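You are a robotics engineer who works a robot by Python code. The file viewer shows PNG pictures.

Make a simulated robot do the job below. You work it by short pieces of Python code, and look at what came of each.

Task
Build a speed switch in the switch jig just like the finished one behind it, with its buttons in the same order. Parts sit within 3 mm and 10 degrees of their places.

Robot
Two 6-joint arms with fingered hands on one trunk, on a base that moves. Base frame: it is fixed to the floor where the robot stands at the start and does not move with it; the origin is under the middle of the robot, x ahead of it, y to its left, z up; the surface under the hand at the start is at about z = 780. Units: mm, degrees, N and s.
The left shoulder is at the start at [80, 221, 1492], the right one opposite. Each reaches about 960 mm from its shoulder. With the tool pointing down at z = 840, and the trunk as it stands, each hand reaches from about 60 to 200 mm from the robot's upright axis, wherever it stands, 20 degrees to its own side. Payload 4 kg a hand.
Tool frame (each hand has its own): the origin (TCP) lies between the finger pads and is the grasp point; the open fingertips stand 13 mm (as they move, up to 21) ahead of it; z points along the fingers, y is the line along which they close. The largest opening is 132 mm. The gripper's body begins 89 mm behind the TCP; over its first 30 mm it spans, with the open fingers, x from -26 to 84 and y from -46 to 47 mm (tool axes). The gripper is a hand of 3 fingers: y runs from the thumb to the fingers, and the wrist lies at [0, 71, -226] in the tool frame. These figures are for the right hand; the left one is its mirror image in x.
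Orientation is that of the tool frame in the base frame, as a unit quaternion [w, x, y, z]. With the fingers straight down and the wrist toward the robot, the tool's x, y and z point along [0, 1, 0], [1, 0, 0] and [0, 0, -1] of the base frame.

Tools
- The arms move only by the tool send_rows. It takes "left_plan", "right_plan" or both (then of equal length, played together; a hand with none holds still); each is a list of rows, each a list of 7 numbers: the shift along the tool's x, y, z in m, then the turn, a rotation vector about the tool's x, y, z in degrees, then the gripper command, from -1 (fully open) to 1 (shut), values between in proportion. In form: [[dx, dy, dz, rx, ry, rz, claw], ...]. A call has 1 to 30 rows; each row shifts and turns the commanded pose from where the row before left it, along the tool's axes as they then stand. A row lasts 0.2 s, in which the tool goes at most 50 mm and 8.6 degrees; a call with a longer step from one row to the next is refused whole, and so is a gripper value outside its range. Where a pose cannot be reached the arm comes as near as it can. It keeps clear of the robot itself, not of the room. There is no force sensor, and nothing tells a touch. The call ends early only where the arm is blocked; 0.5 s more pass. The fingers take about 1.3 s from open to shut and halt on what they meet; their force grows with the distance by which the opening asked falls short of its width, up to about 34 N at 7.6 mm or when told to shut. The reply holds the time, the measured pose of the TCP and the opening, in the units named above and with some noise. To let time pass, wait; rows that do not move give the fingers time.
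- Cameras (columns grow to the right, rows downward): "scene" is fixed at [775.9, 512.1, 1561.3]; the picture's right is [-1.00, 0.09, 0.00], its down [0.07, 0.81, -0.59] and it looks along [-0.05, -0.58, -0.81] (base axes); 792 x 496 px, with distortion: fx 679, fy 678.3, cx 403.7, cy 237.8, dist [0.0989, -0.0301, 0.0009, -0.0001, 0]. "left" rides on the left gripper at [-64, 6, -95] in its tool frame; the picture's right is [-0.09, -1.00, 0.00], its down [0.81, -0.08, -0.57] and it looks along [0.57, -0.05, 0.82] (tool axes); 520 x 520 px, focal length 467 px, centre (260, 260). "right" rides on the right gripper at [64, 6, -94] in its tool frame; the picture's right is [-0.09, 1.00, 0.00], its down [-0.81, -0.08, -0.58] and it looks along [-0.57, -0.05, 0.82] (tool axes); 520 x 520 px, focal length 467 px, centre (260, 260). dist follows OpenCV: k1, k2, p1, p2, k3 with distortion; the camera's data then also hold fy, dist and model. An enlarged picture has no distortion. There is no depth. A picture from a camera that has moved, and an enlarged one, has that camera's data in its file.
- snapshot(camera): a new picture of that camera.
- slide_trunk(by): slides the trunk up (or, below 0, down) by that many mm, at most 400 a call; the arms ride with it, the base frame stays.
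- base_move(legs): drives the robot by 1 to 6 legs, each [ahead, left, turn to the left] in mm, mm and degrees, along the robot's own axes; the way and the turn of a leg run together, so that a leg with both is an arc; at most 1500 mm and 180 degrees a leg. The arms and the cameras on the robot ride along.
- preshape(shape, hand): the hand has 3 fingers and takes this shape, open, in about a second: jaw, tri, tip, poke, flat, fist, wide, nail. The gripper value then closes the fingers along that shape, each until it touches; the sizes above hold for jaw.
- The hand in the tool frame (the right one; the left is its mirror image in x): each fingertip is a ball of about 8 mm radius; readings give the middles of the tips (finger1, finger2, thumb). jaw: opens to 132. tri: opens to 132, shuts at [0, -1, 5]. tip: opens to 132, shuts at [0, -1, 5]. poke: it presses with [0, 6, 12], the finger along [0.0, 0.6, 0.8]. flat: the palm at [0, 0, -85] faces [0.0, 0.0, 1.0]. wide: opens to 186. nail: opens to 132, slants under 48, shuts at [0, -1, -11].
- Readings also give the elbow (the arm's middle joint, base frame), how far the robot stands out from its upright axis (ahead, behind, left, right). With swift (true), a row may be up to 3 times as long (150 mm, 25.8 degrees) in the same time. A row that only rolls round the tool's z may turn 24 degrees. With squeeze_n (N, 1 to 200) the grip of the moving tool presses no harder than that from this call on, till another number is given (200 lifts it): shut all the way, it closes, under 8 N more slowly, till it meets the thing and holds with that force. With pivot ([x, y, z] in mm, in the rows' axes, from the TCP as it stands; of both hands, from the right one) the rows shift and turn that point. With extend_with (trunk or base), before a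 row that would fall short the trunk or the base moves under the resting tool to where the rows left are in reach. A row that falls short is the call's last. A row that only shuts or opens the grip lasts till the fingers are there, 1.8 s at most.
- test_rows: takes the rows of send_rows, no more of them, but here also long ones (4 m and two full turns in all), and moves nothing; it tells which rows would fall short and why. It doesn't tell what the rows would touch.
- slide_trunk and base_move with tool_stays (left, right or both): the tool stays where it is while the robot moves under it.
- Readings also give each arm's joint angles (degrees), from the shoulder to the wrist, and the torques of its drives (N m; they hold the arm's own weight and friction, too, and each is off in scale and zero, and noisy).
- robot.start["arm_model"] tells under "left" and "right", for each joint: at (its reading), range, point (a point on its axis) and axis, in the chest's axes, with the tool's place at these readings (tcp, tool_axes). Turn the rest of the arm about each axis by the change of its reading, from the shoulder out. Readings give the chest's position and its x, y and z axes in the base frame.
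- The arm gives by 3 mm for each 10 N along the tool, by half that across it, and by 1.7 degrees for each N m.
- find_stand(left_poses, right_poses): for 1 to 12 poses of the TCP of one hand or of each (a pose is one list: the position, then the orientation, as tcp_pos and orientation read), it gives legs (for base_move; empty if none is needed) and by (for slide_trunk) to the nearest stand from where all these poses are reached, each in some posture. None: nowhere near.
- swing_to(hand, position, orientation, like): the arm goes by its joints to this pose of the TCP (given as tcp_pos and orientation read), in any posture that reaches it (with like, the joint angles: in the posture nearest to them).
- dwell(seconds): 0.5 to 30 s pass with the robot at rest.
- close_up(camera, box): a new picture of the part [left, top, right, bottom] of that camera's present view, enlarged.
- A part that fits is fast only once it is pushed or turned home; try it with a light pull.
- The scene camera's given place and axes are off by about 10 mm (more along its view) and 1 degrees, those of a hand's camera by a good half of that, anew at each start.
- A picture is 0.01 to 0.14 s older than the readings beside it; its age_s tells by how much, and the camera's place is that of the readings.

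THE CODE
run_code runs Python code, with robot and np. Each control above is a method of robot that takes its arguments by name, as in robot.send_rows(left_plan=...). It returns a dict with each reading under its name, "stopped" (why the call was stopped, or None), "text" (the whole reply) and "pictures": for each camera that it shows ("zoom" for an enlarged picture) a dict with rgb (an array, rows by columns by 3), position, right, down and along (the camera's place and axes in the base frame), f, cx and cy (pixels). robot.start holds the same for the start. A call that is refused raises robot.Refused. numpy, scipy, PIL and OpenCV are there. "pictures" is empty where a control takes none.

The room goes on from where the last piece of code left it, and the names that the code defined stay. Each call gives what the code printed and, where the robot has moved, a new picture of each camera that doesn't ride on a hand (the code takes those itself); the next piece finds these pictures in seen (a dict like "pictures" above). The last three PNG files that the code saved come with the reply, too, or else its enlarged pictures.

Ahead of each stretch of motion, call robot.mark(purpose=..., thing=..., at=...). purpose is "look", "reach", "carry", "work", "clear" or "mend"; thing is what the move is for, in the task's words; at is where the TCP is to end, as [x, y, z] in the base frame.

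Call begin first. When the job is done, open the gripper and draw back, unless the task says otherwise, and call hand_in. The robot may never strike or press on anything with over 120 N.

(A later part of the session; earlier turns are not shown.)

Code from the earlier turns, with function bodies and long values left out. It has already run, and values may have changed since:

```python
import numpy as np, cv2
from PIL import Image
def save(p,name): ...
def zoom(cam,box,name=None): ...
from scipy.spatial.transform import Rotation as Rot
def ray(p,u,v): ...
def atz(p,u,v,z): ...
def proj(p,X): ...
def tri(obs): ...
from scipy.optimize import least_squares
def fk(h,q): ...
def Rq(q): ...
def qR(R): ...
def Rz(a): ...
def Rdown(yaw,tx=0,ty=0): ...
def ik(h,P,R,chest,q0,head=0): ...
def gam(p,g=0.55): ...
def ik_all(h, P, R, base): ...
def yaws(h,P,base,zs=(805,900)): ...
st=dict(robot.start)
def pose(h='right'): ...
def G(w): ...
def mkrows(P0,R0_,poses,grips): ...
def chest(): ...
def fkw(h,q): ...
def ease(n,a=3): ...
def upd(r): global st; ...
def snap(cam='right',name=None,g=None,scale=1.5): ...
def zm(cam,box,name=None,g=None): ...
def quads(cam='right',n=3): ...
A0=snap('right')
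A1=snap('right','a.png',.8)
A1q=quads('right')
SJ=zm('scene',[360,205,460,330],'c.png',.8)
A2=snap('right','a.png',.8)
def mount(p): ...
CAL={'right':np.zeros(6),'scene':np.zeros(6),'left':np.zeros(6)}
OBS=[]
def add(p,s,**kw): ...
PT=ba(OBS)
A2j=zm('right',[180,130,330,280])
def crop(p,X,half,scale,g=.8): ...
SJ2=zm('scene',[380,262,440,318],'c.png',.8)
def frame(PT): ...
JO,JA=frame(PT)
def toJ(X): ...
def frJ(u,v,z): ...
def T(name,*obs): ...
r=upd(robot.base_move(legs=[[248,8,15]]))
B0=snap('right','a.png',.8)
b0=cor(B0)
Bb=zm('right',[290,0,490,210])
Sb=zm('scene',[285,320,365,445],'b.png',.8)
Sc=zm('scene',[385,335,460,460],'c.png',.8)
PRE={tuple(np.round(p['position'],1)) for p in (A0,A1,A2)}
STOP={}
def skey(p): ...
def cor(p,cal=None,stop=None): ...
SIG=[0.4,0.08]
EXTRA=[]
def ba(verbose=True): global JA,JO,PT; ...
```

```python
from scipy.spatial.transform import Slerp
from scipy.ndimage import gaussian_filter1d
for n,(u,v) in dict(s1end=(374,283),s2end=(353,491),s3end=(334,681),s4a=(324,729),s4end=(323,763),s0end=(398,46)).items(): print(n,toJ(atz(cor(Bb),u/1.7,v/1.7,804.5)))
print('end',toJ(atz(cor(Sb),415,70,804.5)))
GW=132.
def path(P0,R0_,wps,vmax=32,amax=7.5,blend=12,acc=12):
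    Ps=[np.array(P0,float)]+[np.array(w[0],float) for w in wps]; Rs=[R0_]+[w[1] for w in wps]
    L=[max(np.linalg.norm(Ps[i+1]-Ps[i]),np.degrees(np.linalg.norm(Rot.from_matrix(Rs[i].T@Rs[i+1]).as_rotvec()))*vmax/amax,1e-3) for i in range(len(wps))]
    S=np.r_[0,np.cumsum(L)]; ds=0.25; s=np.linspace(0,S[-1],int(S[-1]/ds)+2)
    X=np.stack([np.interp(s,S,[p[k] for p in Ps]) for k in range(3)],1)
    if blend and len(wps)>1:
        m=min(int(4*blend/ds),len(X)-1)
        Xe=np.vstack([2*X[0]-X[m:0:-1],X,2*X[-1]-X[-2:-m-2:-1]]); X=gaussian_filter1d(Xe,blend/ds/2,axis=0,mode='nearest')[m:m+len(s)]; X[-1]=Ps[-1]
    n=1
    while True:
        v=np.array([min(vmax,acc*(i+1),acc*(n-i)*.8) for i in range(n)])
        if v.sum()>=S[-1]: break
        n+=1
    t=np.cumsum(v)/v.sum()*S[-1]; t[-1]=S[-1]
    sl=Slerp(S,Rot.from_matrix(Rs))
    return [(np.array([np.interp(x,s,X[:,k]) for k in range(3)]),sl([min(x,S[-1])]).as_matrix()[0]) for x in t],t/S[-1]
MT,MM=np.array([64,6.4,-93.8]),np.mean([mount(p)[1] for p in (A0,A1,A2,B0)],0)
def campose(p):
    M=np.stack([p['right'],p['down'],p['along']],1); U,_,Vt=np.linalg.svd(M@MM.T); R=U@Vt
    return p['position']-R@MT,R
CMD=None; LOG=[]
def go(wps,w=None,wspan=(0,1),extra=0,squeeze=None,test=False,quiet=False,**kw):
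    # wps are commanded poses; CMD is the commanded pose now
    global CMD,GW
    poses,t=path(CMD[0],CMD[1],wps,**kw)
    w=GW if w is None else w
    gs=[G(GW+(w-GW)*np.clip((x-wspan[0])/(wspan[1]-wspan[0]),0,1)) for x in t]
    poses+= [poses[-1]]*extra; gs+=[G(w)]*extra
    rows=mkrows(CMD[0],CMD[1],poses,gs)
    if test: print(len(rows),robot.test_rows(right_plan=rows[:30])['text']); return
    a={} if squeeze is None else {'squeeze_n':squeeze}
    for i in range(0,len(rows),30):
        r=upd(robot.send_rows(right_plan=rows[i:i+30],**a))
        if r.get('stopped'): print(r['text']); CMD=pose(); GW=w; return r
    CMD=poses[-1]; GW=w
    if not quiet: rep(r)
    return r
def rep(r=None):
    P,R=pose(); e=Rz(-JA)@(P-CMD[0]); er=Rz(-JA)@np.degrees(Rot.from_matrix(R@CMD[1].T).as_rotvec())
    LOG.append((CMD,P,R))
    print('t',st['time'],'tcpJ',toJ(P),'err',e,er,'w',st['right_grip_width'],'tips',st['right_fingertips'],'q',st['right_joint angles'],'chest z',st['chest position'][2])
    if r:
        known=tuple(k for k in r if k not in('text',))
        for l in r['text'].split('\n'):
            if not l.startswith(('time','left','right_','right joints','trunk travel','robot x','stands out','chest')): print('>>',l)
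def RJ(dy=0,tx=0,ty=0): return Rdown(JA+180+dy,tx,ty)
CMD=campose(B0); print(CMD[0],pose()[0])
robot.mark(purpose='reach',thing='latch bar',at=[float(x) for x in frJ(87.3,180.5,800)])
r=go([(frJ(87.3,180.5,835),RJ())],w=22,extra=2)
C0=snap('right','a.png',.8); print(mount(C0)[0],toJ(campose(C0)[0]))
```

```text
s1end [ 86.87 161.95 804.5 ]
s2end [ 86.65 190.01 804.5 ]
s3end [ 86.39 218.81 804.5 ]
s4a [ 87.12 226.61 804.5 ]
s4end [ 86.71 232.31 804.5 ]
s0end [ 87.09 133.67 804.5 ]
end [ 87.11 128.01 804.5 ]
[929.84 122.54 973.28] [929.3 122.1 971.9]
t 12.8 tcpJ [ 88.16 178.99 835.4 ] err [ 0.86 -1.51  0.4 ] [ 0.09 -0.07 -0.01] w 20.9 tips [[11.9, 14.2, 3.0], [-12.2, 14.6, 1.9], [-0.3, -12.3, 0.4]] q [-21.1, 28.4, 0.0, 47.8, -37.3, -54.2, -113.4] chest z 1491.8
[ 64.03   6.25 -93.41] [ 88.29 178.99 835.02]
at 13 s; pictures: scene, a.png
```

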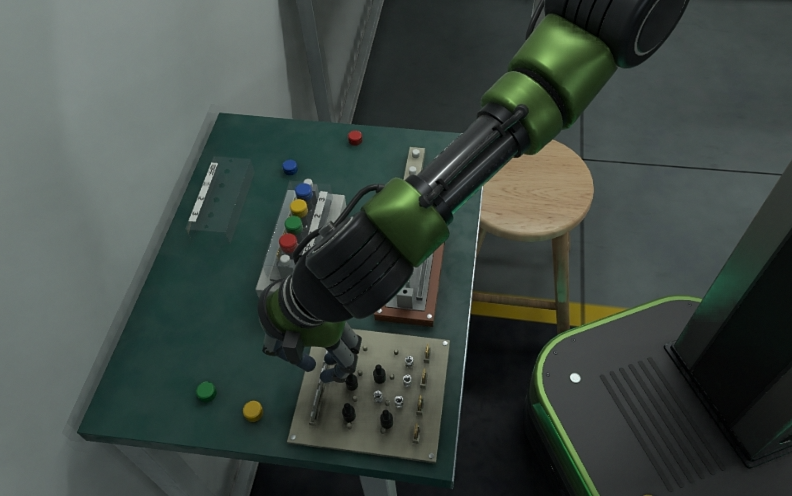

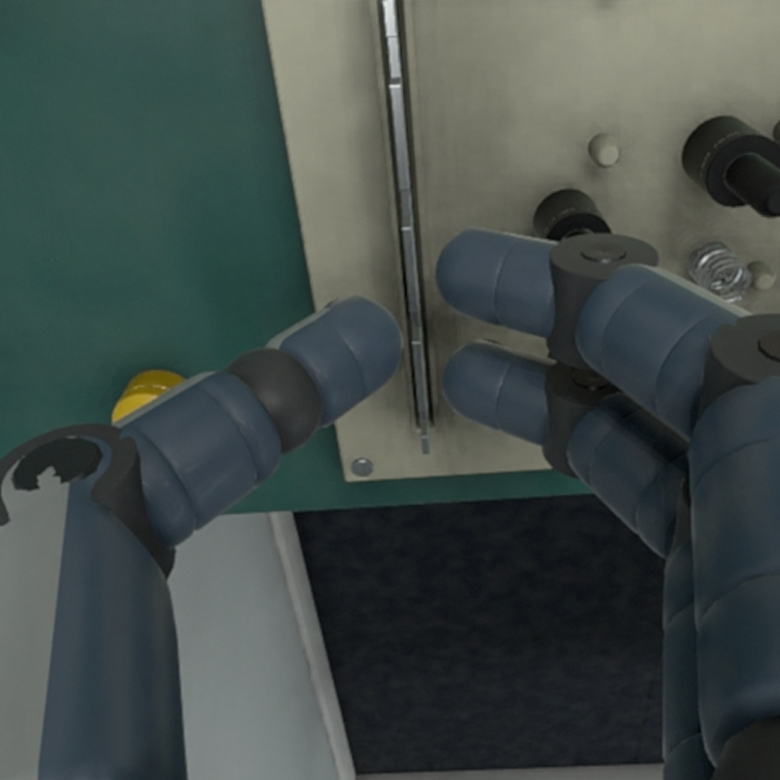

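```python
Sf=zm('scene',[255,300,385,425],'a.png',.65)
C1=snap('right'); print(C1['position'],C0['position'])
Cz=zm('right',[170,100,400,330]); Image.fromarray(cv2.resize(gam(Cz,.75),None,fx=1.7,fy=1.7,interpolation=cv2.INTER_CUBIC)).save('b.png')
def tipsW(p=None):
    P,R=pose() if p is None else campose(p)
    return np.array([P+R@np.array(t) for t in st['right_fingertips']])
print(proj(cor(Cz),tipsW(Cz))*1.7, proj(Cz,tipsW(Cz))*1.7, 8*Cz['f']*1.7/np.linalg.norm(tipsW(Cz)-cor(Cz)['position'],axis=1))
print(proj(cor(Sf),tipsW(Cz)))
print(r['text'])
```

```text
[855.8  88.5 928.7] [855.8  88.5 928.7]
[[607.57 317.91]
 [616.79 612.53]
 [244.86 516.69]] [[553.12 387.38]
 [570.08 710.32]
 [147.5  609.89]] [113.62 104.17 110.3 ]
[[439.27 227.94]
 [423.16 300.68]
 [342.27 250.75]]
time: 12.8
left_tcp_pos: [490.7, 768.8, 1059.6]
left_orientation: [0.1, 0.191, 0.86, 0.462]
left_grip_width: 131.7
left_shape: jaw
left_fingertips: [[-11.5, 73.7, 5.1], [11.5, 73.7, 4.9], [0.6, -74.9, 3.8]]
left_joint angles: [49.9, 5.4, 0.0, 111.8, -0.2, -100.5, -0.1]
left_joint torques: [-1.15, 12.12, -1.08, 8.05, 0.08, 0.44, 0.25]
left_elbow: [290.5, 340.0, 1122.7]
right_tcp_pos: [877.3, 149.3, 835.4]
right_orientation: [0.001, -0.617, 0.787, 0.0]
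right_grip_width: 20.9
right_shape: jaw
right_fingertips: [[11.9, 14.2, 3.0], [-12.2, 14.6, 1.9], [-0.3, -12.3, 0.4]]
right_joint angles: [-21.1, 28.4, 0.0, 47.8, -37.3, -54.2, -113.4]
right_joint torques: [1.27, 17.53, 0.01, 8.8, -0.42, 0.24, -0.09]
right_elbow: [544.8, -26.9, 1181.0]
right joints allow a turn about the tool's z of: [30.0, -40.0]
trunk travel left (down, up): [-745.0, 95.0]
robot x, y, heading: [243.4, 41.2, 15.5]
stands out: [702.0, 290.0, 694.0, 312.0]
chest position: [243.9, 42.1, 1491.8]
chest axes: [[0.9651, 0.2619, -0.0023], [-0.2619, 0.9651, -0.0012], [0.002, 0.0018, 1.0]]
at 13 s; pictures: a.png, b.png
```

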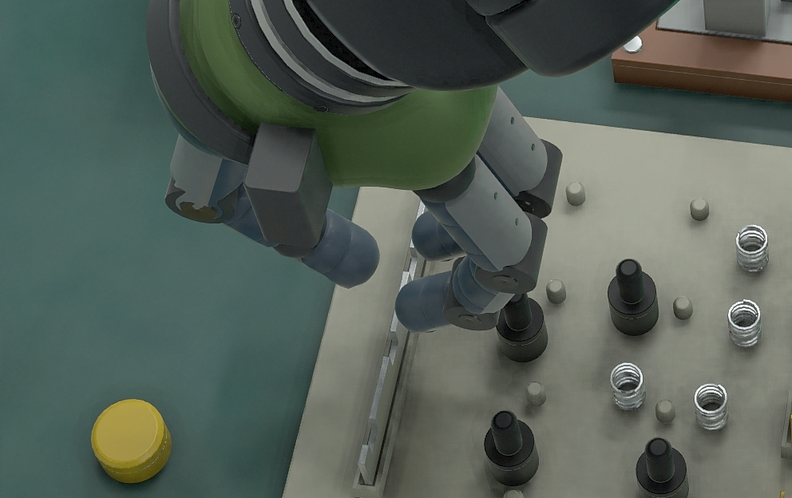

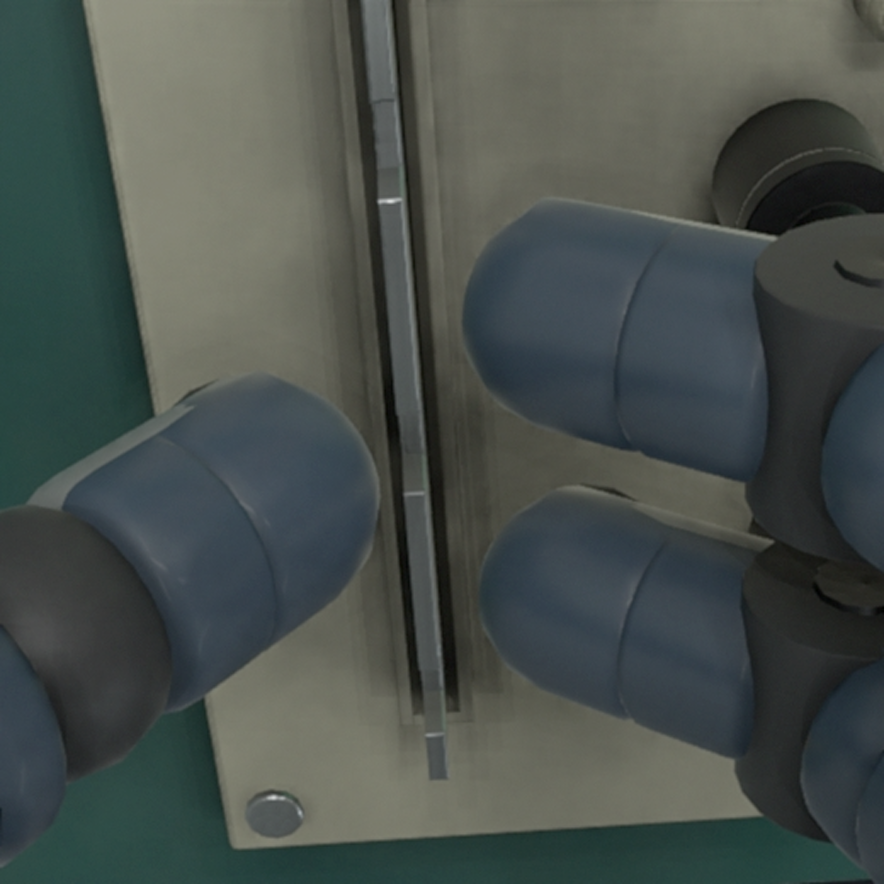

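```python
r=upd(robot.dwell(seconds=0.5)); rep(r)
C1=snap('right'); print(toJ(campose(C1)[0]),toJ(campose(C0)[0]),C1['right']-C0['right'])
Cz2=zm('right',[170,100,400,330]); print(np.abs(Cz2['rgb'].astype(float)-Cz['rgb']).mean())
print(proj(cor(Cz2),tipsW(Cz2))*1.7)
Image.fromarray(cv2.resize(gam(Cz2,.75),None,fx=1.7,fy=1.7,interpolation=cv2.INTER_CUBIC)).save('b.png')
```

```text
t 13.3 tcpJ [ 87.73 179.09 835.6 ] err [ 0.43 -1.41  0.6 ] [ 0.09 -0.07 -0.01] w 22.0 tips [[11.5, 18.4, 5.5], [-12.6, 18.2, 5.0], [0.1, -18.8, 5.1]] q [-21.1, 28.4, 0.0, 47.9, -37.3, -54.2, -113.4] chest z 1491.8
[ 87.84 179.18 835.12] [ 88.29 178.99 835.02] [ 0.  0. -0.]
9.112501232741618
[[663.88 302.54]
 [658.83 590.43]
 [160.87 485.15]]
at 13 s; pictures: scene, b.png
```

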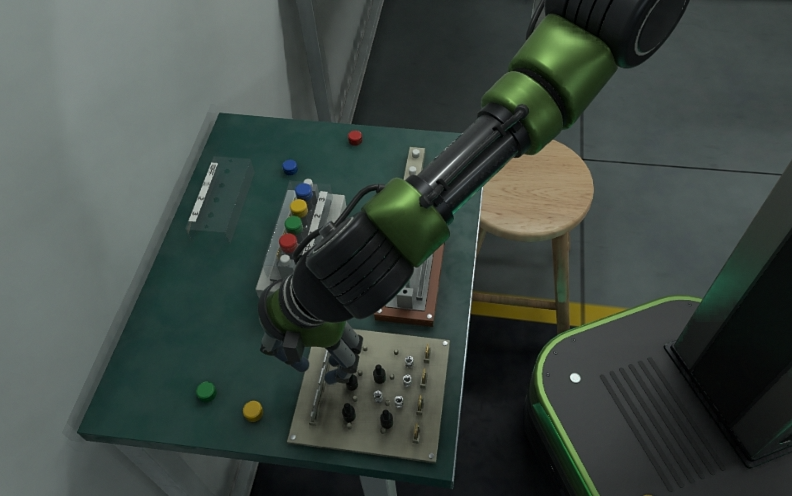

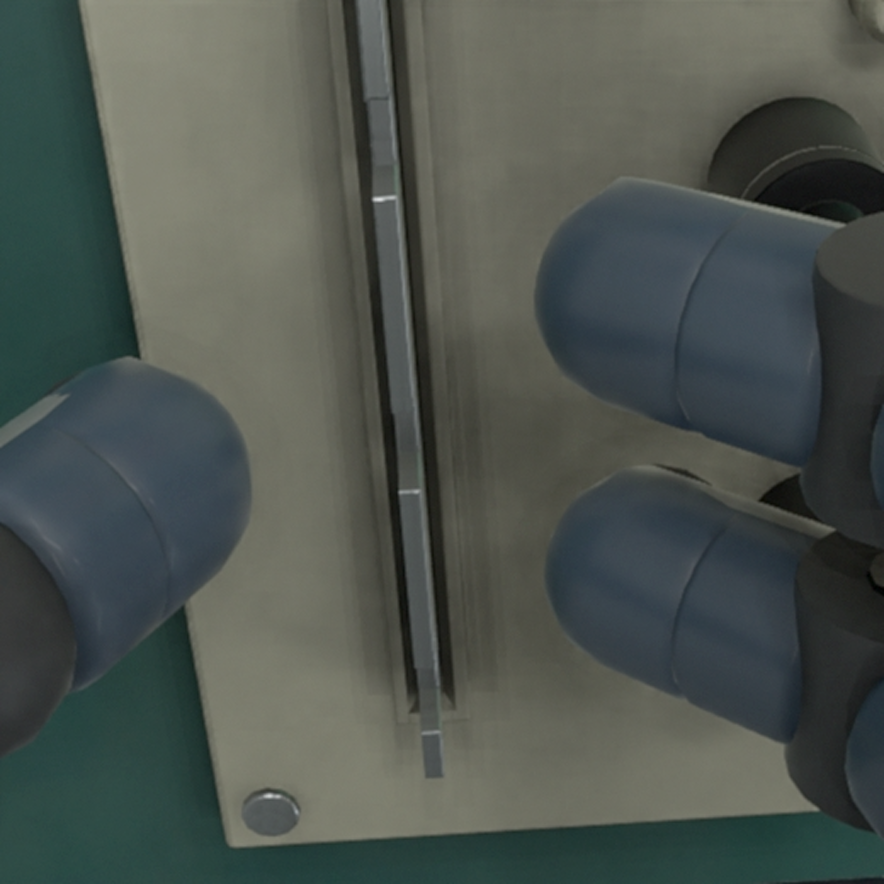

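```python
SIG[:]=[0.15,0.03]
add(Cz2,1.7,Kfl=(271,812),b2=(384,199),b3=(409,491))
add(Cz,1.7,Kfl=(275,814),b2=(389,201),b3=(414,492))
add(C0,1.5,pegA=(604,153))
TIPOBS=[(Cz2,tipsW(Cz2),np.array([[649,292],[649,575],[141,478]])/1.7)]
def tipres(cal,stop,pts):
    out=[]
    for p,X,uv in TIPOBS:
        q=cor(p,cal,{}); d=np.linalg.norm(X-q['position'],axis=1)[:,None]/q['f']
        out.append(((proj(q,X)-uv)*d/np.array([0.4,0.8])).ravel())
    return np.concatenate(out)
def scaleres(cal,stop,pts): return np.array([(np.linalg.norm(pts['Hl']-pts['Hr'])-126)/0.2,(np.linalg.norm(pts['p3']-pts['p0'])-84)/0.2])
EXTRA[:]=[tipres,scaleres]
ba(); print(tipres(CAL,{},None))
c=cor(Cz2); zb=PT['b2'][2]
for n,(u,v) in dict(s1end=(376,99),s2=(384,199),s2end=(402,413),s3=(409,491),s3end=(426,668),s4a=(430,733),s4end=(433,777)).items(): print(n,toJ(atz(c,u/1.7,v/1.7,zb)))
print('slot end',toJ(tri([(c,433/1.7,720/1.7),(cor(Sb),346,407)])[0]),'foot',toJ(atz(cor(Sb),345,420,785)))
print(toJ(campose(C1)[0]),toJ(CMD[0]))
```

```text
right [ -2.98   8.02 -14.92   0.16  -0.56  -0.45] sd [0.43 0.51 0.72 0.1  0.11 0.14] 
scene [-10.26  -2.98  -8.48   0.23  -1.31   1.36] pre [ 1.47  0.77 -0.11] sd [0.86 0.87 0.18]
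jig [749.64  -3.57   0.  ] -13.85760895139147
stop [ 639.2  -60.1 1052.6] [-0.07 -0.01 -0.04 -0.    0.01 -0.01]
stop [ 653.6 -156.  1066.8] [ 0.03  0.04  0.02  0.01 -0.    0.  ]
stop [ 680.2  -46.6 1087.9] [ 0.04 -0.02  0.01 -0.01 -0.01  0.  ]
stop [855.4  88.8 928.8] [-0.04  0.05  0.02  0.01  0.    0.  ]
stop [855.8  88.5 928.7] [-0.06  0.09  0.03  0.01  0.01  0.  ]
stop [ 912.4   60.8 1067.2] [ 0.11 -0.23 -0.06 -0.09 -0.02  0.  ]
Hl [  0.    63.   828.04] [0.6 0.6 0.3 0.5 0.2]
Hr [ -0.   -63.   827.98] [0.2 0.7 0.3 0.2]
Jfl [ 33.08  76.88 796.37] [0.3 0.2 0.7 1.2 1.2]
Jfr [ 33.02 -77.2  796.06] [0.4 0.1 0.6 0.2]
Jnl [-32.9   76.97 796.41] [0.4 0.3 0.4 0.2 0.1]
Jnr [-32.97 -77.03 795.87] [0.5 0.4 0.3 0.3]
Kfl [106.89 251.33 786.26] [0.4 2.3 1.4 0.2 0.4 0.3 0.1]
Kfr [106.87 107.22 786.59] [0.6 0.9 0.9 1.1]
Knl [-56.47 251.51 786.58] [0.1 1.2 0.3]
Knr [-56.74 107.75 786.48] [0.3 0.2 0.2]
PA [ 50.13 178.62 818.2 ] [0.3 1.  0.1 1.5 1.8]
PB [ 45.82 217.48 818.31] [1.  0.2 0.4 0.9 1.4]
PC [ 17.79 165.05 817.53] [0.8 0.2 1.6 1.5 0.5]
PD [ -0.09 219.16 817.45] [0.2 0.2 0.9 1.7 0.3]
Tnr [ -84.11 -279.3   772.31] [0.1 0.3]
b1 [ 87.14 141.5  804.93] [0.6 1.2]
b2 [ 87.11 169.43 804.86] [1.  0.3 0.3 0.3]
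b3 [ 87.08 197.74 804.48] [1.  1.1 0.1 0.2]
green [225.78 209.57 792.33] [2.  0.5 1.  0.6]
p0 [  0.05 -42.03 821.11] [0.4 0.6 0.3]
p1 [ -0.04 -14.05 821.37] [0.2 0.3 0.1]
p2 [ -0.08  13.91 821.36] [0.4 0.5 0.4 0.3]
p3 [ -0.04  41.96 821.67] [1.1 0.4 0.5]
pegA [ 43.03 162.01 790.99] [1.9 0.8 2. ]
pegB [ 43.12 196.37 791.97] [0.7 1. ]
pin1 [  22.49 -166.09  805.47] [0.5 0.3 0.2]
pin2 [  22.26 -200.98  806.11] [0.9 0.3]
red [ 124.95 -237.08  793.25] [0.1 0.1]
yellow [162.47 226.06 792.  ] [1.4 0.9 1.1 0.1 0.4]
[-0.12 -0.17 -0.72  0.46  1.15 -0.5 ]
s1end [ 87.09 161.02 804.86]
s2 [ 87.12 169.43 804.86]
s2end [ 87.11 189.46 804.86]
s3 [ 87.07 197.56 804.86]
s3end [ 86.85 217.82 804.86]
s4a [ 86.98 225.97 804.86]
s4end [ 87.05 231.74 804.86]
slot end [ 86.79 233.43 793.37] foot [ 88.02 234.38 785.  ]
[ 87.01 179.18 835.12] [ 86.47 180.5  835.  ]
at 13 s; pictures: none, as the robot has not moved
```

```python
def meas():
    p=robot.snapshot(camera='right')['pictures']['right']; return campose(p)
def bias():
    P,R=meas(); return CMD[0]-P, CMD[1]@R.T
def aim(u,v,z,R=None,b=None):
    b=b or bias(); R=RJ() if R is None else R
    return (frJ(u,v,z)+b[0], b[1]@R)
def grip(w,squeeze=None,n=1):
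    global GW
    a={} if squeeze is None else {'squeeze_n':squeeze}
    r=upd(robot.send_rows(right_plan=[[0,0,0,0,0,0,G(w)]]*n,**a)); GW=w; rep(r); return r
def show(p,name,g=.75,scale=None):
    scale=scale or (1.5 if p['cam']=='right' else 1)
    Image.fromarray(cv2.resize(gam(p,g),None,fx=scale,fy=scale,interpolation=cv2.INTER_CUBIC)).save(name)
def zat(cam,X,half,name=None,g=.75):
    p=robot.snapshot(camera=cam)['pictures'][cam]; p=dict(p); p['cam']=cam
    q=cor(p); u,v=proj(q,X)[0]; h=half*q['f']/np.linalg.norm(X-q['position']); H,W=p['rgb'].shape[:2]
    hx=h*W/H; u=np.clip(u,hx,W-hx); v=np.clip(v,h,H-h)
    z=zm(cam,[u-hx,v-h,u+hx,v+h])
    if name: show(z,name,g)
    return z
r=go([aim(87.05,179.5,805.8)],w=14,vmax=10,acc=6)
r=grip(0,squeeze=10)
p=zat('right',frJ(87,179.5,800),28,'a.png'); p2=zat('scene',frJ(87,179.5,800),45,'b.png'); print(toJ(meas()[0]))
```

```text
t 14.6 tcpJ [ 86.23 180.99 805.9 ] err [-0.28  0.17  0.22] [ 0.1  -0.05  0.02] w 11.6 tips [[12.2, 12.7, 4.5], [-12.2, 13.3, 4.7], [0.2, -12.9, 2.8]] q [-21.2, 32.7, 0.0, 35.1, -41.7, -47.9, -106.5] chest z 1491.8
t 16.7 tcpJ [ 86.2  181.09 805.6 ] err [-0.31  0.27 -0.08] [-0.01  0.18  0.02] w 0.2 tips [[12.5, 7.2, 5.2], [-11.8, 6.6, 4.6], [-0.4, -8.2, 3.5]] q [-21.2, 33.2, 0.0, 34.2, -41.8, -47.6, -106.3] chest z 1492.6
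[ 87.8  180.1  805.24]
at 17 s; pictures: scene, a.png, b.png
```

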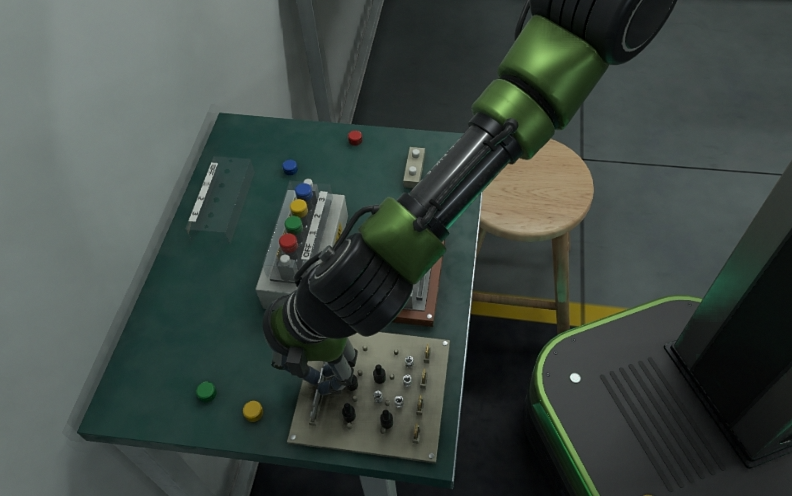

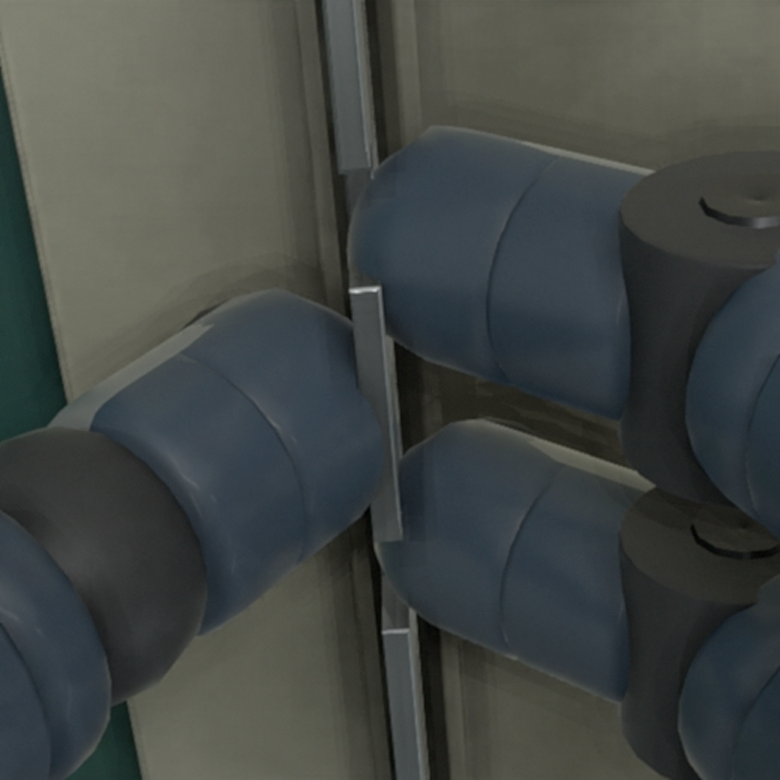

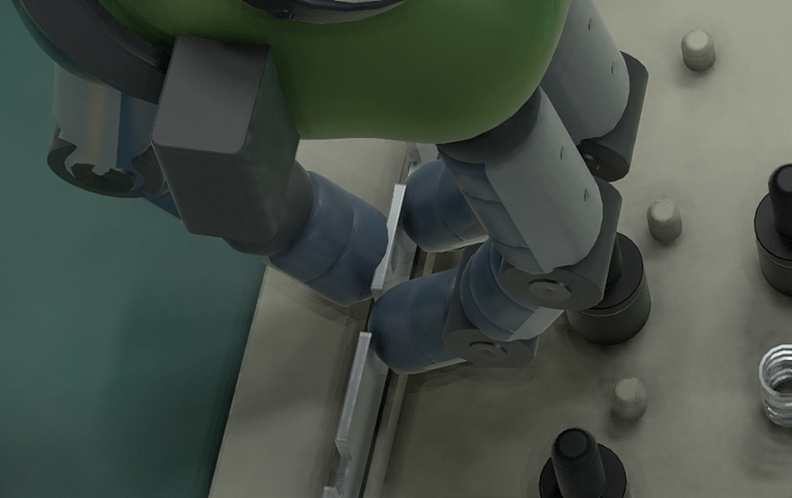

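```python
Pg,Rg=meas(); gJ=toJ(Pg); b=bias(); print(gJ,b[0])
off=np.array([87.05,179.5,785.2])-gJ   # bar bottom centre relative to the TCP
robot.mark(purpose='carry',thing='latch bar',at=[float(x) for x in frJ(-16.7,0,816.5)])
hov=np.array([-16.7,0,810.])-off
r=go([aim(gJ[0],gJ[1],866,b=b),aim(hov[0],hov[1]+10,866,b=b),aim(*hov,b=b)],vmax=30,blend=12)
D0=snap('right','a.png',.75); print(toJ(campose(D0)[0]),hov)
p2=zat('scene',frJ(0,0,810),75,'b.png')
```

```text
[ 87.8  180.1  805.24] [-1.08  1.    0.44]
t 20.4 tcpJ [-14.16   2.96 828.5 ] err [ 3.08  1.65 -1.98] [0.05 0.36 0.2 ] w 0.2 tips [[11.9, 5.7, 5.6], [-12.0, 5.7, 4.6], [-0.4, -8.2, 3.5]] q [-15.2, -5.9, 0.0, 92.2, -31.3, -59.4, -126.1] chest z 1492.4
[-14.26   2.4  828.17] [-15.95   0.6  830.04]
at 20 s; pictures: scene, a.png, b.png
```

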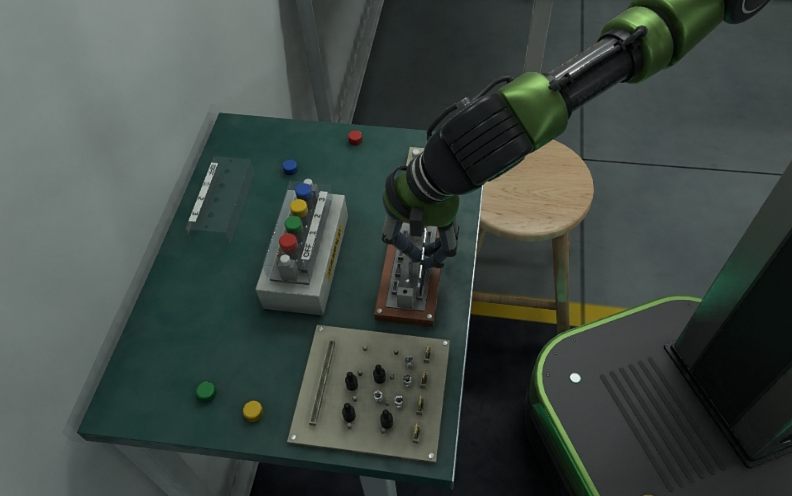

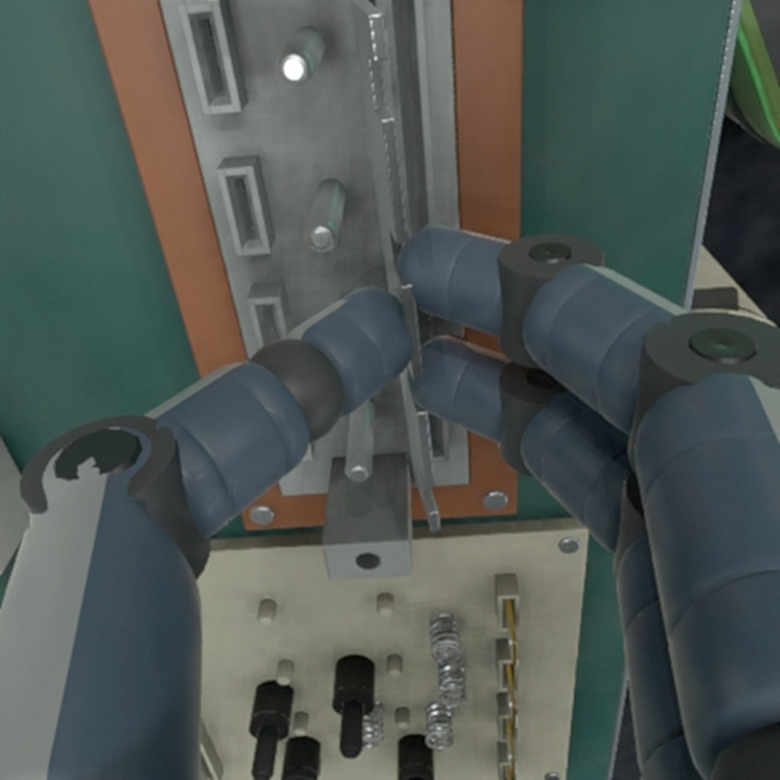

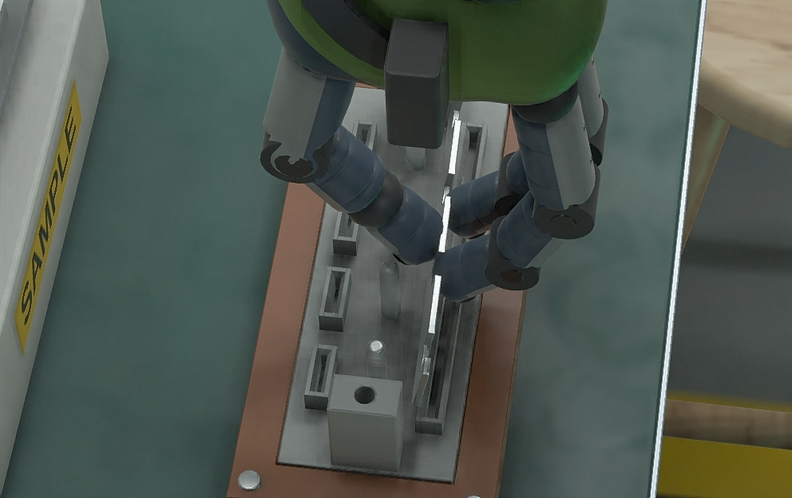

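```python
Da=zm('right',[165,0,345,180]); show(Da,'a.png')
Db=zm('right',[165,230,395,410]); show(Db,'b.png',scale=1.7)
Dc=zat('scene',frJ(-10,35,810),36,'c.png')
```

```text
at 20 s; pictures: a.png, b.png, c.png
```

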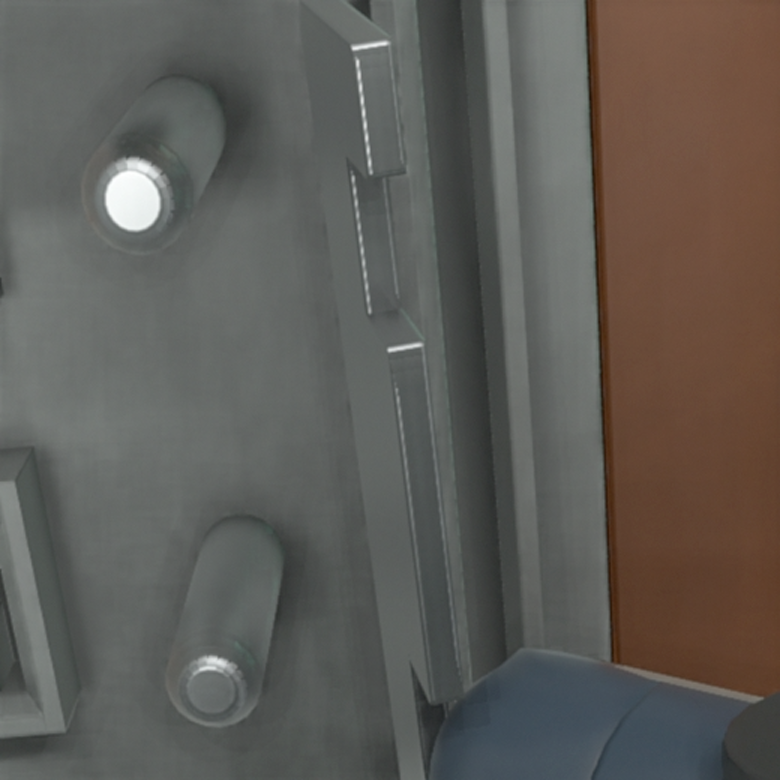

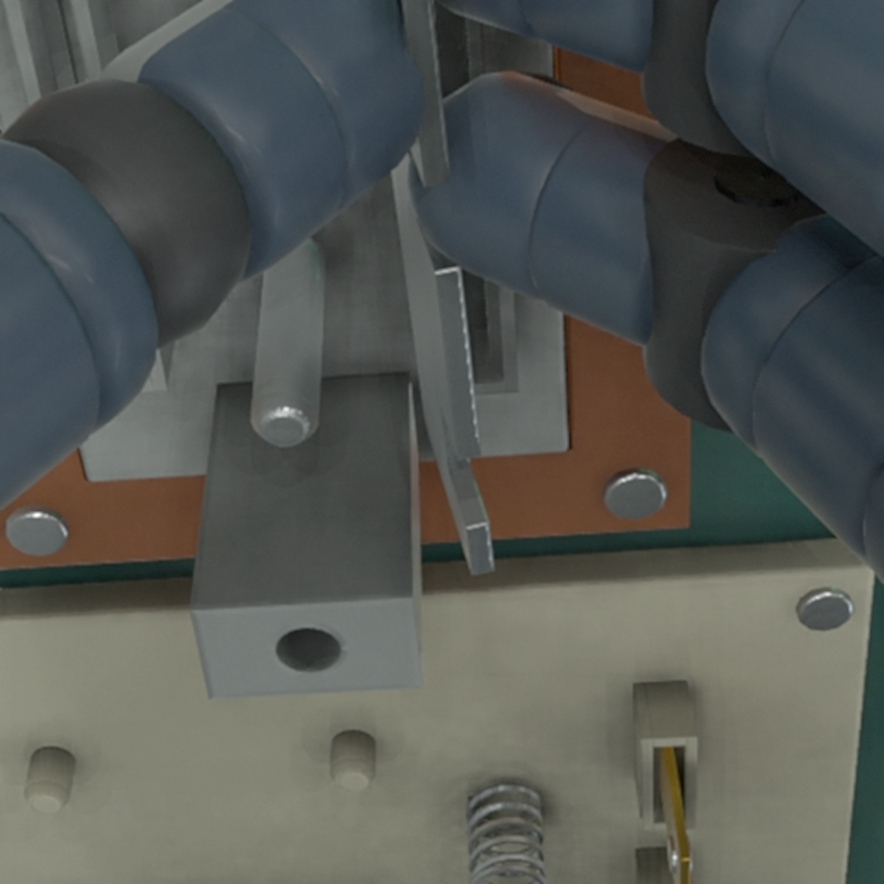

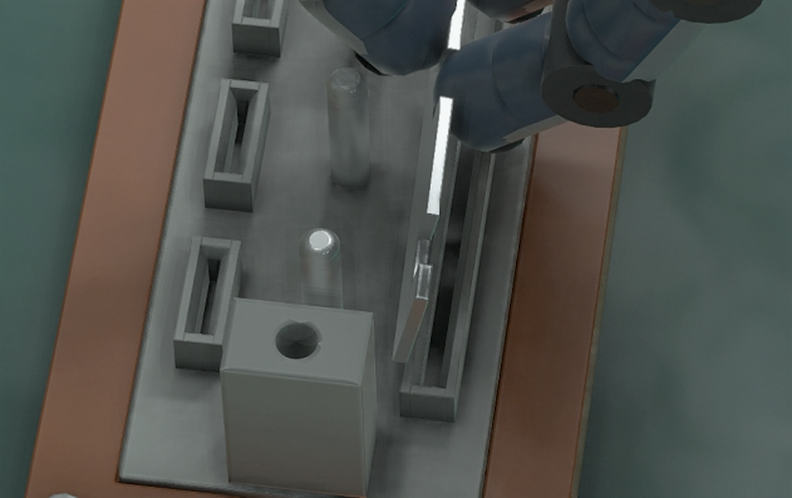

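```python
add(Da,1.5,p0=(132,200),p1=(211,691))
add(Db,1.7,p3=(285,427),Hl=(309,649),Jfl=(37,532),Jnl=(636,493),Knr=(825,609))
add(Dc,1,p3=(321,239),Hl=(298,340))
for n,(p,s,u,v) in dict(p0=(Da,1.5,132,200),p1=(Da,1.5,211,691),Hl=(Db,1.7,309,649),Knr=(Db,1.7,825,609)).items(): print(n,(proj(cor(p),PT[n])[0]+.5)*s-.5-[u,v])
ba(False); print(STOP[skey(Da)])
def un(s,u,v): return (u+.5)/s-.5,(v+.5)/s-.5
def fitpose(obs,x0,prior=None):
    # obs: (pic,scale,(u,v),model point); pose in the jig frame
    def f(x):
        R=Rot.from_rotvec(np.radians(x[3:6])).as_matrix(); out=[]
        for p,s,uv,m in obs:
            m=m(x[6:]) if callable(m) else m
            q=cor(p); X=frJ(*(x[:3]+R@np.array(m,float))); out+=list((proj(q,X)[0]-un(s,*uv))*np.linalg.norm(X-q['position'])/q['f'])
        return np.r_[out,[] if prior is None else prior(x)]
    s=least_squares(f,np.array(x0,float)); print('fit',s.x,'res',np.round(s.fun,1)); return s.x
ob=[(Da,1.5,(371,44),(0,-52,0)),(Da,1.5,(387,175),(0,-46,0)),(Da,1.5,(405,347),(0,-38,0)),(Da,1.5,(447,702),(0,-18,0)),
(Db,1.7,(436,185),(0,10,0)),(Db,1.7,(448,270),(0,18,0)),(Db,1.7,(469,458),(0,38,0)),(Db,1.7,(477,525),(0,46,0)),(Db,1.7,(483,573),(0,52,0)),
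(Dc,1,(454,49),(0,10,0)),(Dc,1,(446,97),(0,18,0)),(Dc,1,(433,213),(0,38,0)),(Dc,1,(421,298),(0,52,0)),(Dc,1,(400,361),lambda a:(0,52,-a[0])),(Da,1.5,(370,316),lambda a:(1,-38,-a[1]))]
xb=fitpose(ob,[-15,0,828,0,0,0,20,6])
print('slot +v end top',[toJ(tri([(cor(Db),*un(1.7,*a)),(cor(Dc),*b)])[0]) for a,b in[((520,392),(457,393))]],toJ(atz(cor(Dc),401,389,804.5)),toJ(atz(cor(Dc),457,393,804.5)))
```

```text
p0 [15.23 39.39]
p1 [11.61 29.36]
Hl [ 3.38 16.68]
Knr [-1.47 14.04]
right [ -3.27   7.98 -15.15   0.16  -0.48  -0.48] sd [0.38 0.5  0.7  0.1  0.09 0.11] 
scene [-10.04  -5.79 -11.2    0.14  -1.34   1.09] pre [ 1.31 -1.11  0.1 ] sd [0.42 0.48 0.09]
jig [749.76  -5.38   0.  ] -13.58904429381056
[ 0.06  0.12  0.02  0.01 -0.01 -0.01]
fit [-15.21   2.3  829.18  -1.18 -10.18   1.43  18.56   6.53] res [ 0.  -0.1 -0.   0.2  0.1 -0.1  0.  -0.   0.1 -0.  -0.  -0.   0.1 -0.   0.   0.   0.   0.  -0.2  0.   0.1 -0.2 -0.2  0.1  0.   0.   0.   0.  -0.1  0.1]
slot +v end top [array([-21.22,  54.63, 803.76])] [-13.34  55.42 804.5 ] [-21.43  55.07 804.5 ]
at 20 s; pictures: none, as the robot has not moved
```

```python
def RJv(rv): return Rz(JA)@Rot.from_rotvec(np.radians(rv)).as_matrix()@Rz(-JA)
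def shift(nowJ,toJ_,rv=(0,0,0)):
    # commanded pose that takes the point nowJ to toJ_ and turns by rv (jig axes) about it
    D=RJv(rv); return (frJ(*toJ_)+D@(CMD[0]-frJ(*nowJ)), D@CMD[1])
Rb=Rot.from_rotvec(np.radians(xb[3:6])).as_matrix(); foot=xb[:3]+Rb@[0,0,-18.6]; print(foot)
r=go([shift(foot,(-17.1,0,807),-xb[3:6])],vmax=10,amax=4,acc=5)
Ea=zm('right',[165,0,345,180]); show(Ea,'a.png')
Eb=zm('right',[165,230,395,410]); show(Eb,'b.png',scale=1.7)
Ec=zat('scene',frJ(-10,35,810),36,'c.png')
```

```text
[-11.91   1.96 810.88]
t 21.7 tcpJ [-18.13   1.97 826.5 ] err [ 1.25  1.11 -0.85] [ 0.02 -0.05  0.02] w 0.2 tips [[11.9, 5.7, 5.6], [-12.0, 5.7, 4.6], [0.1, -7.9, 3.8]] q [-10.4, -2.5, 0.0, 89.8, -20.4, -64.6, -133.7] chest z 1492.4
at 22 s; pictures: scene, a.png, b.png, c.png
```

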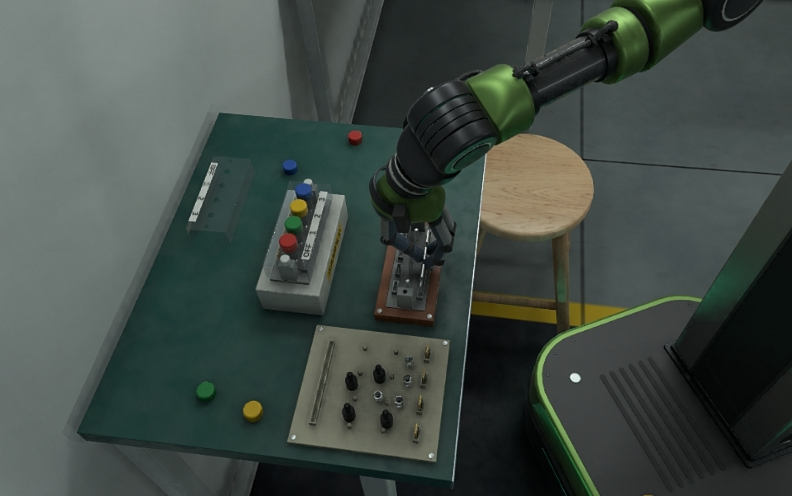

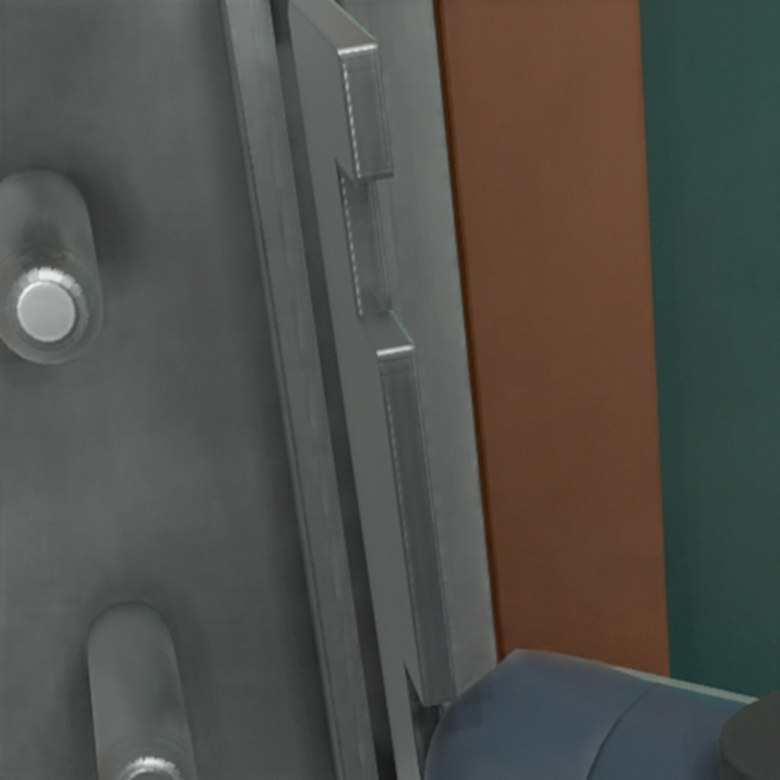

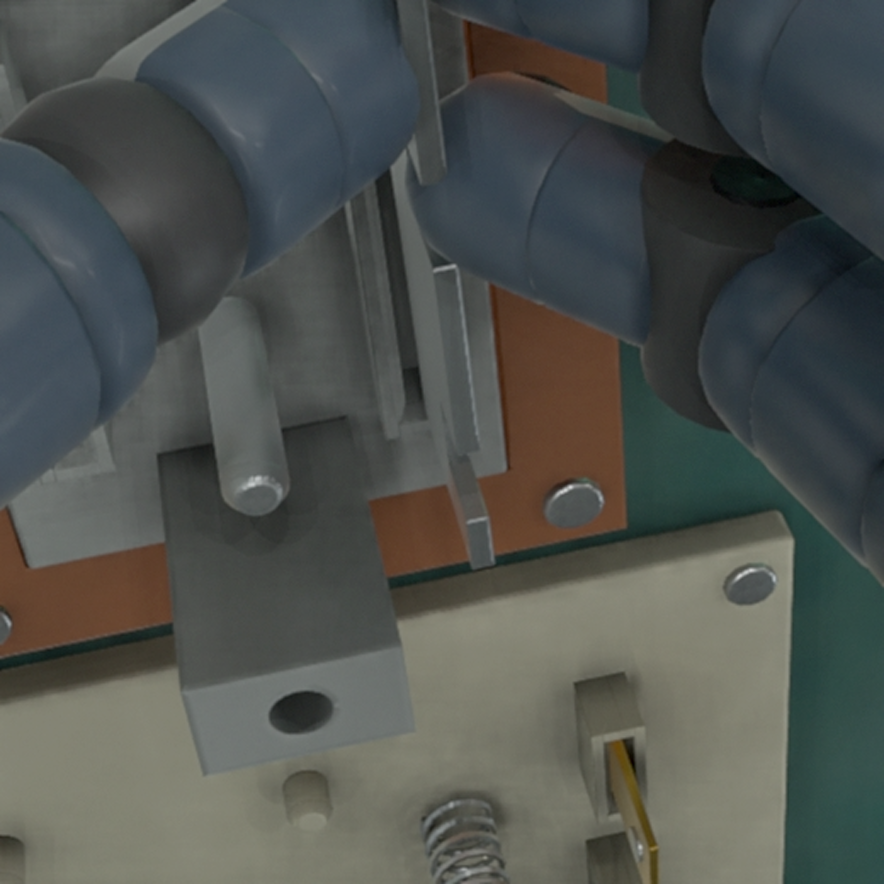

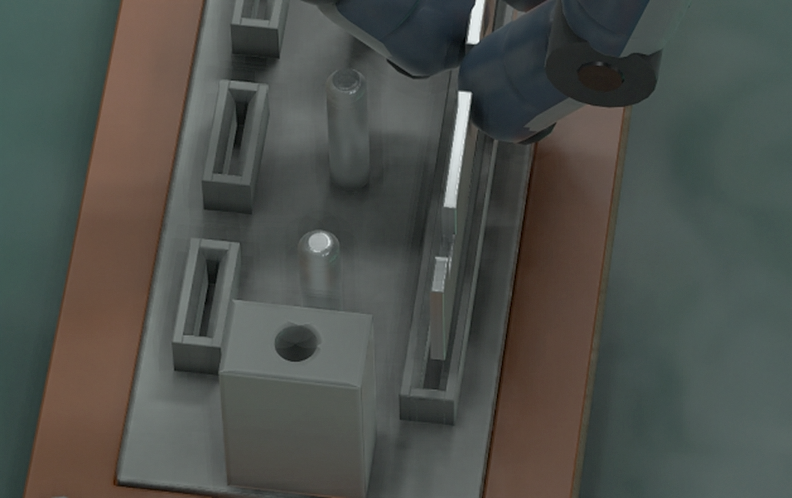

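```python
def chk(p,s,**kw):
    for n,(u,v) in kw.items():
        q=cor(p); print(n,(proj(q,PT[n])[0]-un(s,u,v))*np.linalg.norm(PT[n]-q['position'])/q['f'],end='; ')
    print(); add(p,s,**kw)
chk(Ea,1.5,p0=(46,311)); chk(Eb,1.7,p3=(258,496),Hl=(301,712),Jnl=(574,503),Knr=(750,584)); chk(Ec,1,p3=(319,241),Hl=(297,342))
ba(False); print(STOP[skey(Ea)])
ob=[(Ea,1.5,(358,48),(0,-52,0)),(Ea,1.5,(374,178),(0,-46,0)),(Ea,1.5,(395,351),(0,-38,0)),(Ea,1.5,(439,704),(0,-18,0)),
(Eb,1.7,(432,182),(0,10,0)),(Eb,1.7,(445,267),(0,18,0)),(Eb,1.7,(468,454),(0,38,0)),(Eb,1.7,(477,519),(0,46,0)),(Eb,1.7,(483,567),(0,52,0)),
(Ec,1,(474,43),(0,10,0)),(Ec,1,(464,92),(0,18,0)),(Ec,1,(449,207),(0,38,0)),(Ec,1,(438,292),(0,52,0)),(Ec,1,(438,358),lambda a:(0,52,-a[0])),(Ea,1.5,(361,317),lambda a:(1,-38,-a[1]))]
xb=fitpose(ob,[-15,0,828,0,0,0,20,6])
Rb=Rot.from_rotvec(np.radians(xb[3:6])).as_matrix(); foot=xb[:3]+Rb@[0,0,-xb[6]]; print(foot,toJ(atz(cor(Ec),401,392,804.3)),toJ(atz(cor(Ec),456,396,804.3)))
```

```text
p0 [-0.24 -0.51]; 
p3 [-0.08 -0.46]; Hl [-0.05 -0.53]; Jnl [-0.19 -0.48]; Knr [-0.09 -0.58]; 
p3 [ 0.03 -0.07]; Hl [-0.09  0.04]; 
right [ -3.23   8.04 -15.05   0.16  -0.5   -0.46] sd [0.38 0.49 0.66 0.09 0.09 0.1 ] 
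scene [-11.2   -5.22 -10.85   0.17  -1.27   1.1 ] pre [ 1.37 -0.7   0.08] sd [0.4  0.47 0.09]
jig [749.77  -5.06   0.  ] -13.640532707817997
[-0.02 -0.07 -0.06 -0.01  0.    0.  ]
fit [-17.76  -0.85 826.51  -0.43   0.21   0.47  18.31   6.81] res [-0.  -0.   0.   0.2  0.  -0.2  0.1 -0.1  0.2  0.   0.  -0.1  0.1 -0.1  0.   0.   0.  -0.  -0.3  0.2  0.2 -0.2 -0.1  0.  -0.2 -0.2  0.1 -0.  -0.1  0.1]
[-17.83  -0.99 808.2 ] [-13.36  55.22 804.3 ] [-21.26  54.88 804.3 ]
at 22 s; pictures: none, as the robot has not moved
```

```python
P1=toJ(meas()[0])
r=go([shift(foot,(-17.2,0,806),-xb[3:6]),shift(foot,(-17.2,0,796.3),-xb[3:6])],vmax=4,acc=3,blend=1)
print('moved',toJ(meas()[0])-P1)
Fa=zm('right',[165,0,345,180]); show(Fa,'a.png')
Fc=zat('scene',frJ(-10,25,810),45,'c.png')
```

```text
t 22.9 tcpJ [-18.29   0.87 816.5 ] err [ 0.46 -0.52  1.05] [ 0.16 -0.18  0.03] w 0.2 tips [[11.9, 5.7, 5.6], [-12.0, 5.7, 4.6], [0.1, -7.9, 3.8]] q [-10.3, -2.5, 0.0, 87.9, -20.9, -62.3, -132.3] chest z 1492.5
moved [  0.54  -0.65 -10.94]
at 23 s; pictures: scene, a.png, c.png
```

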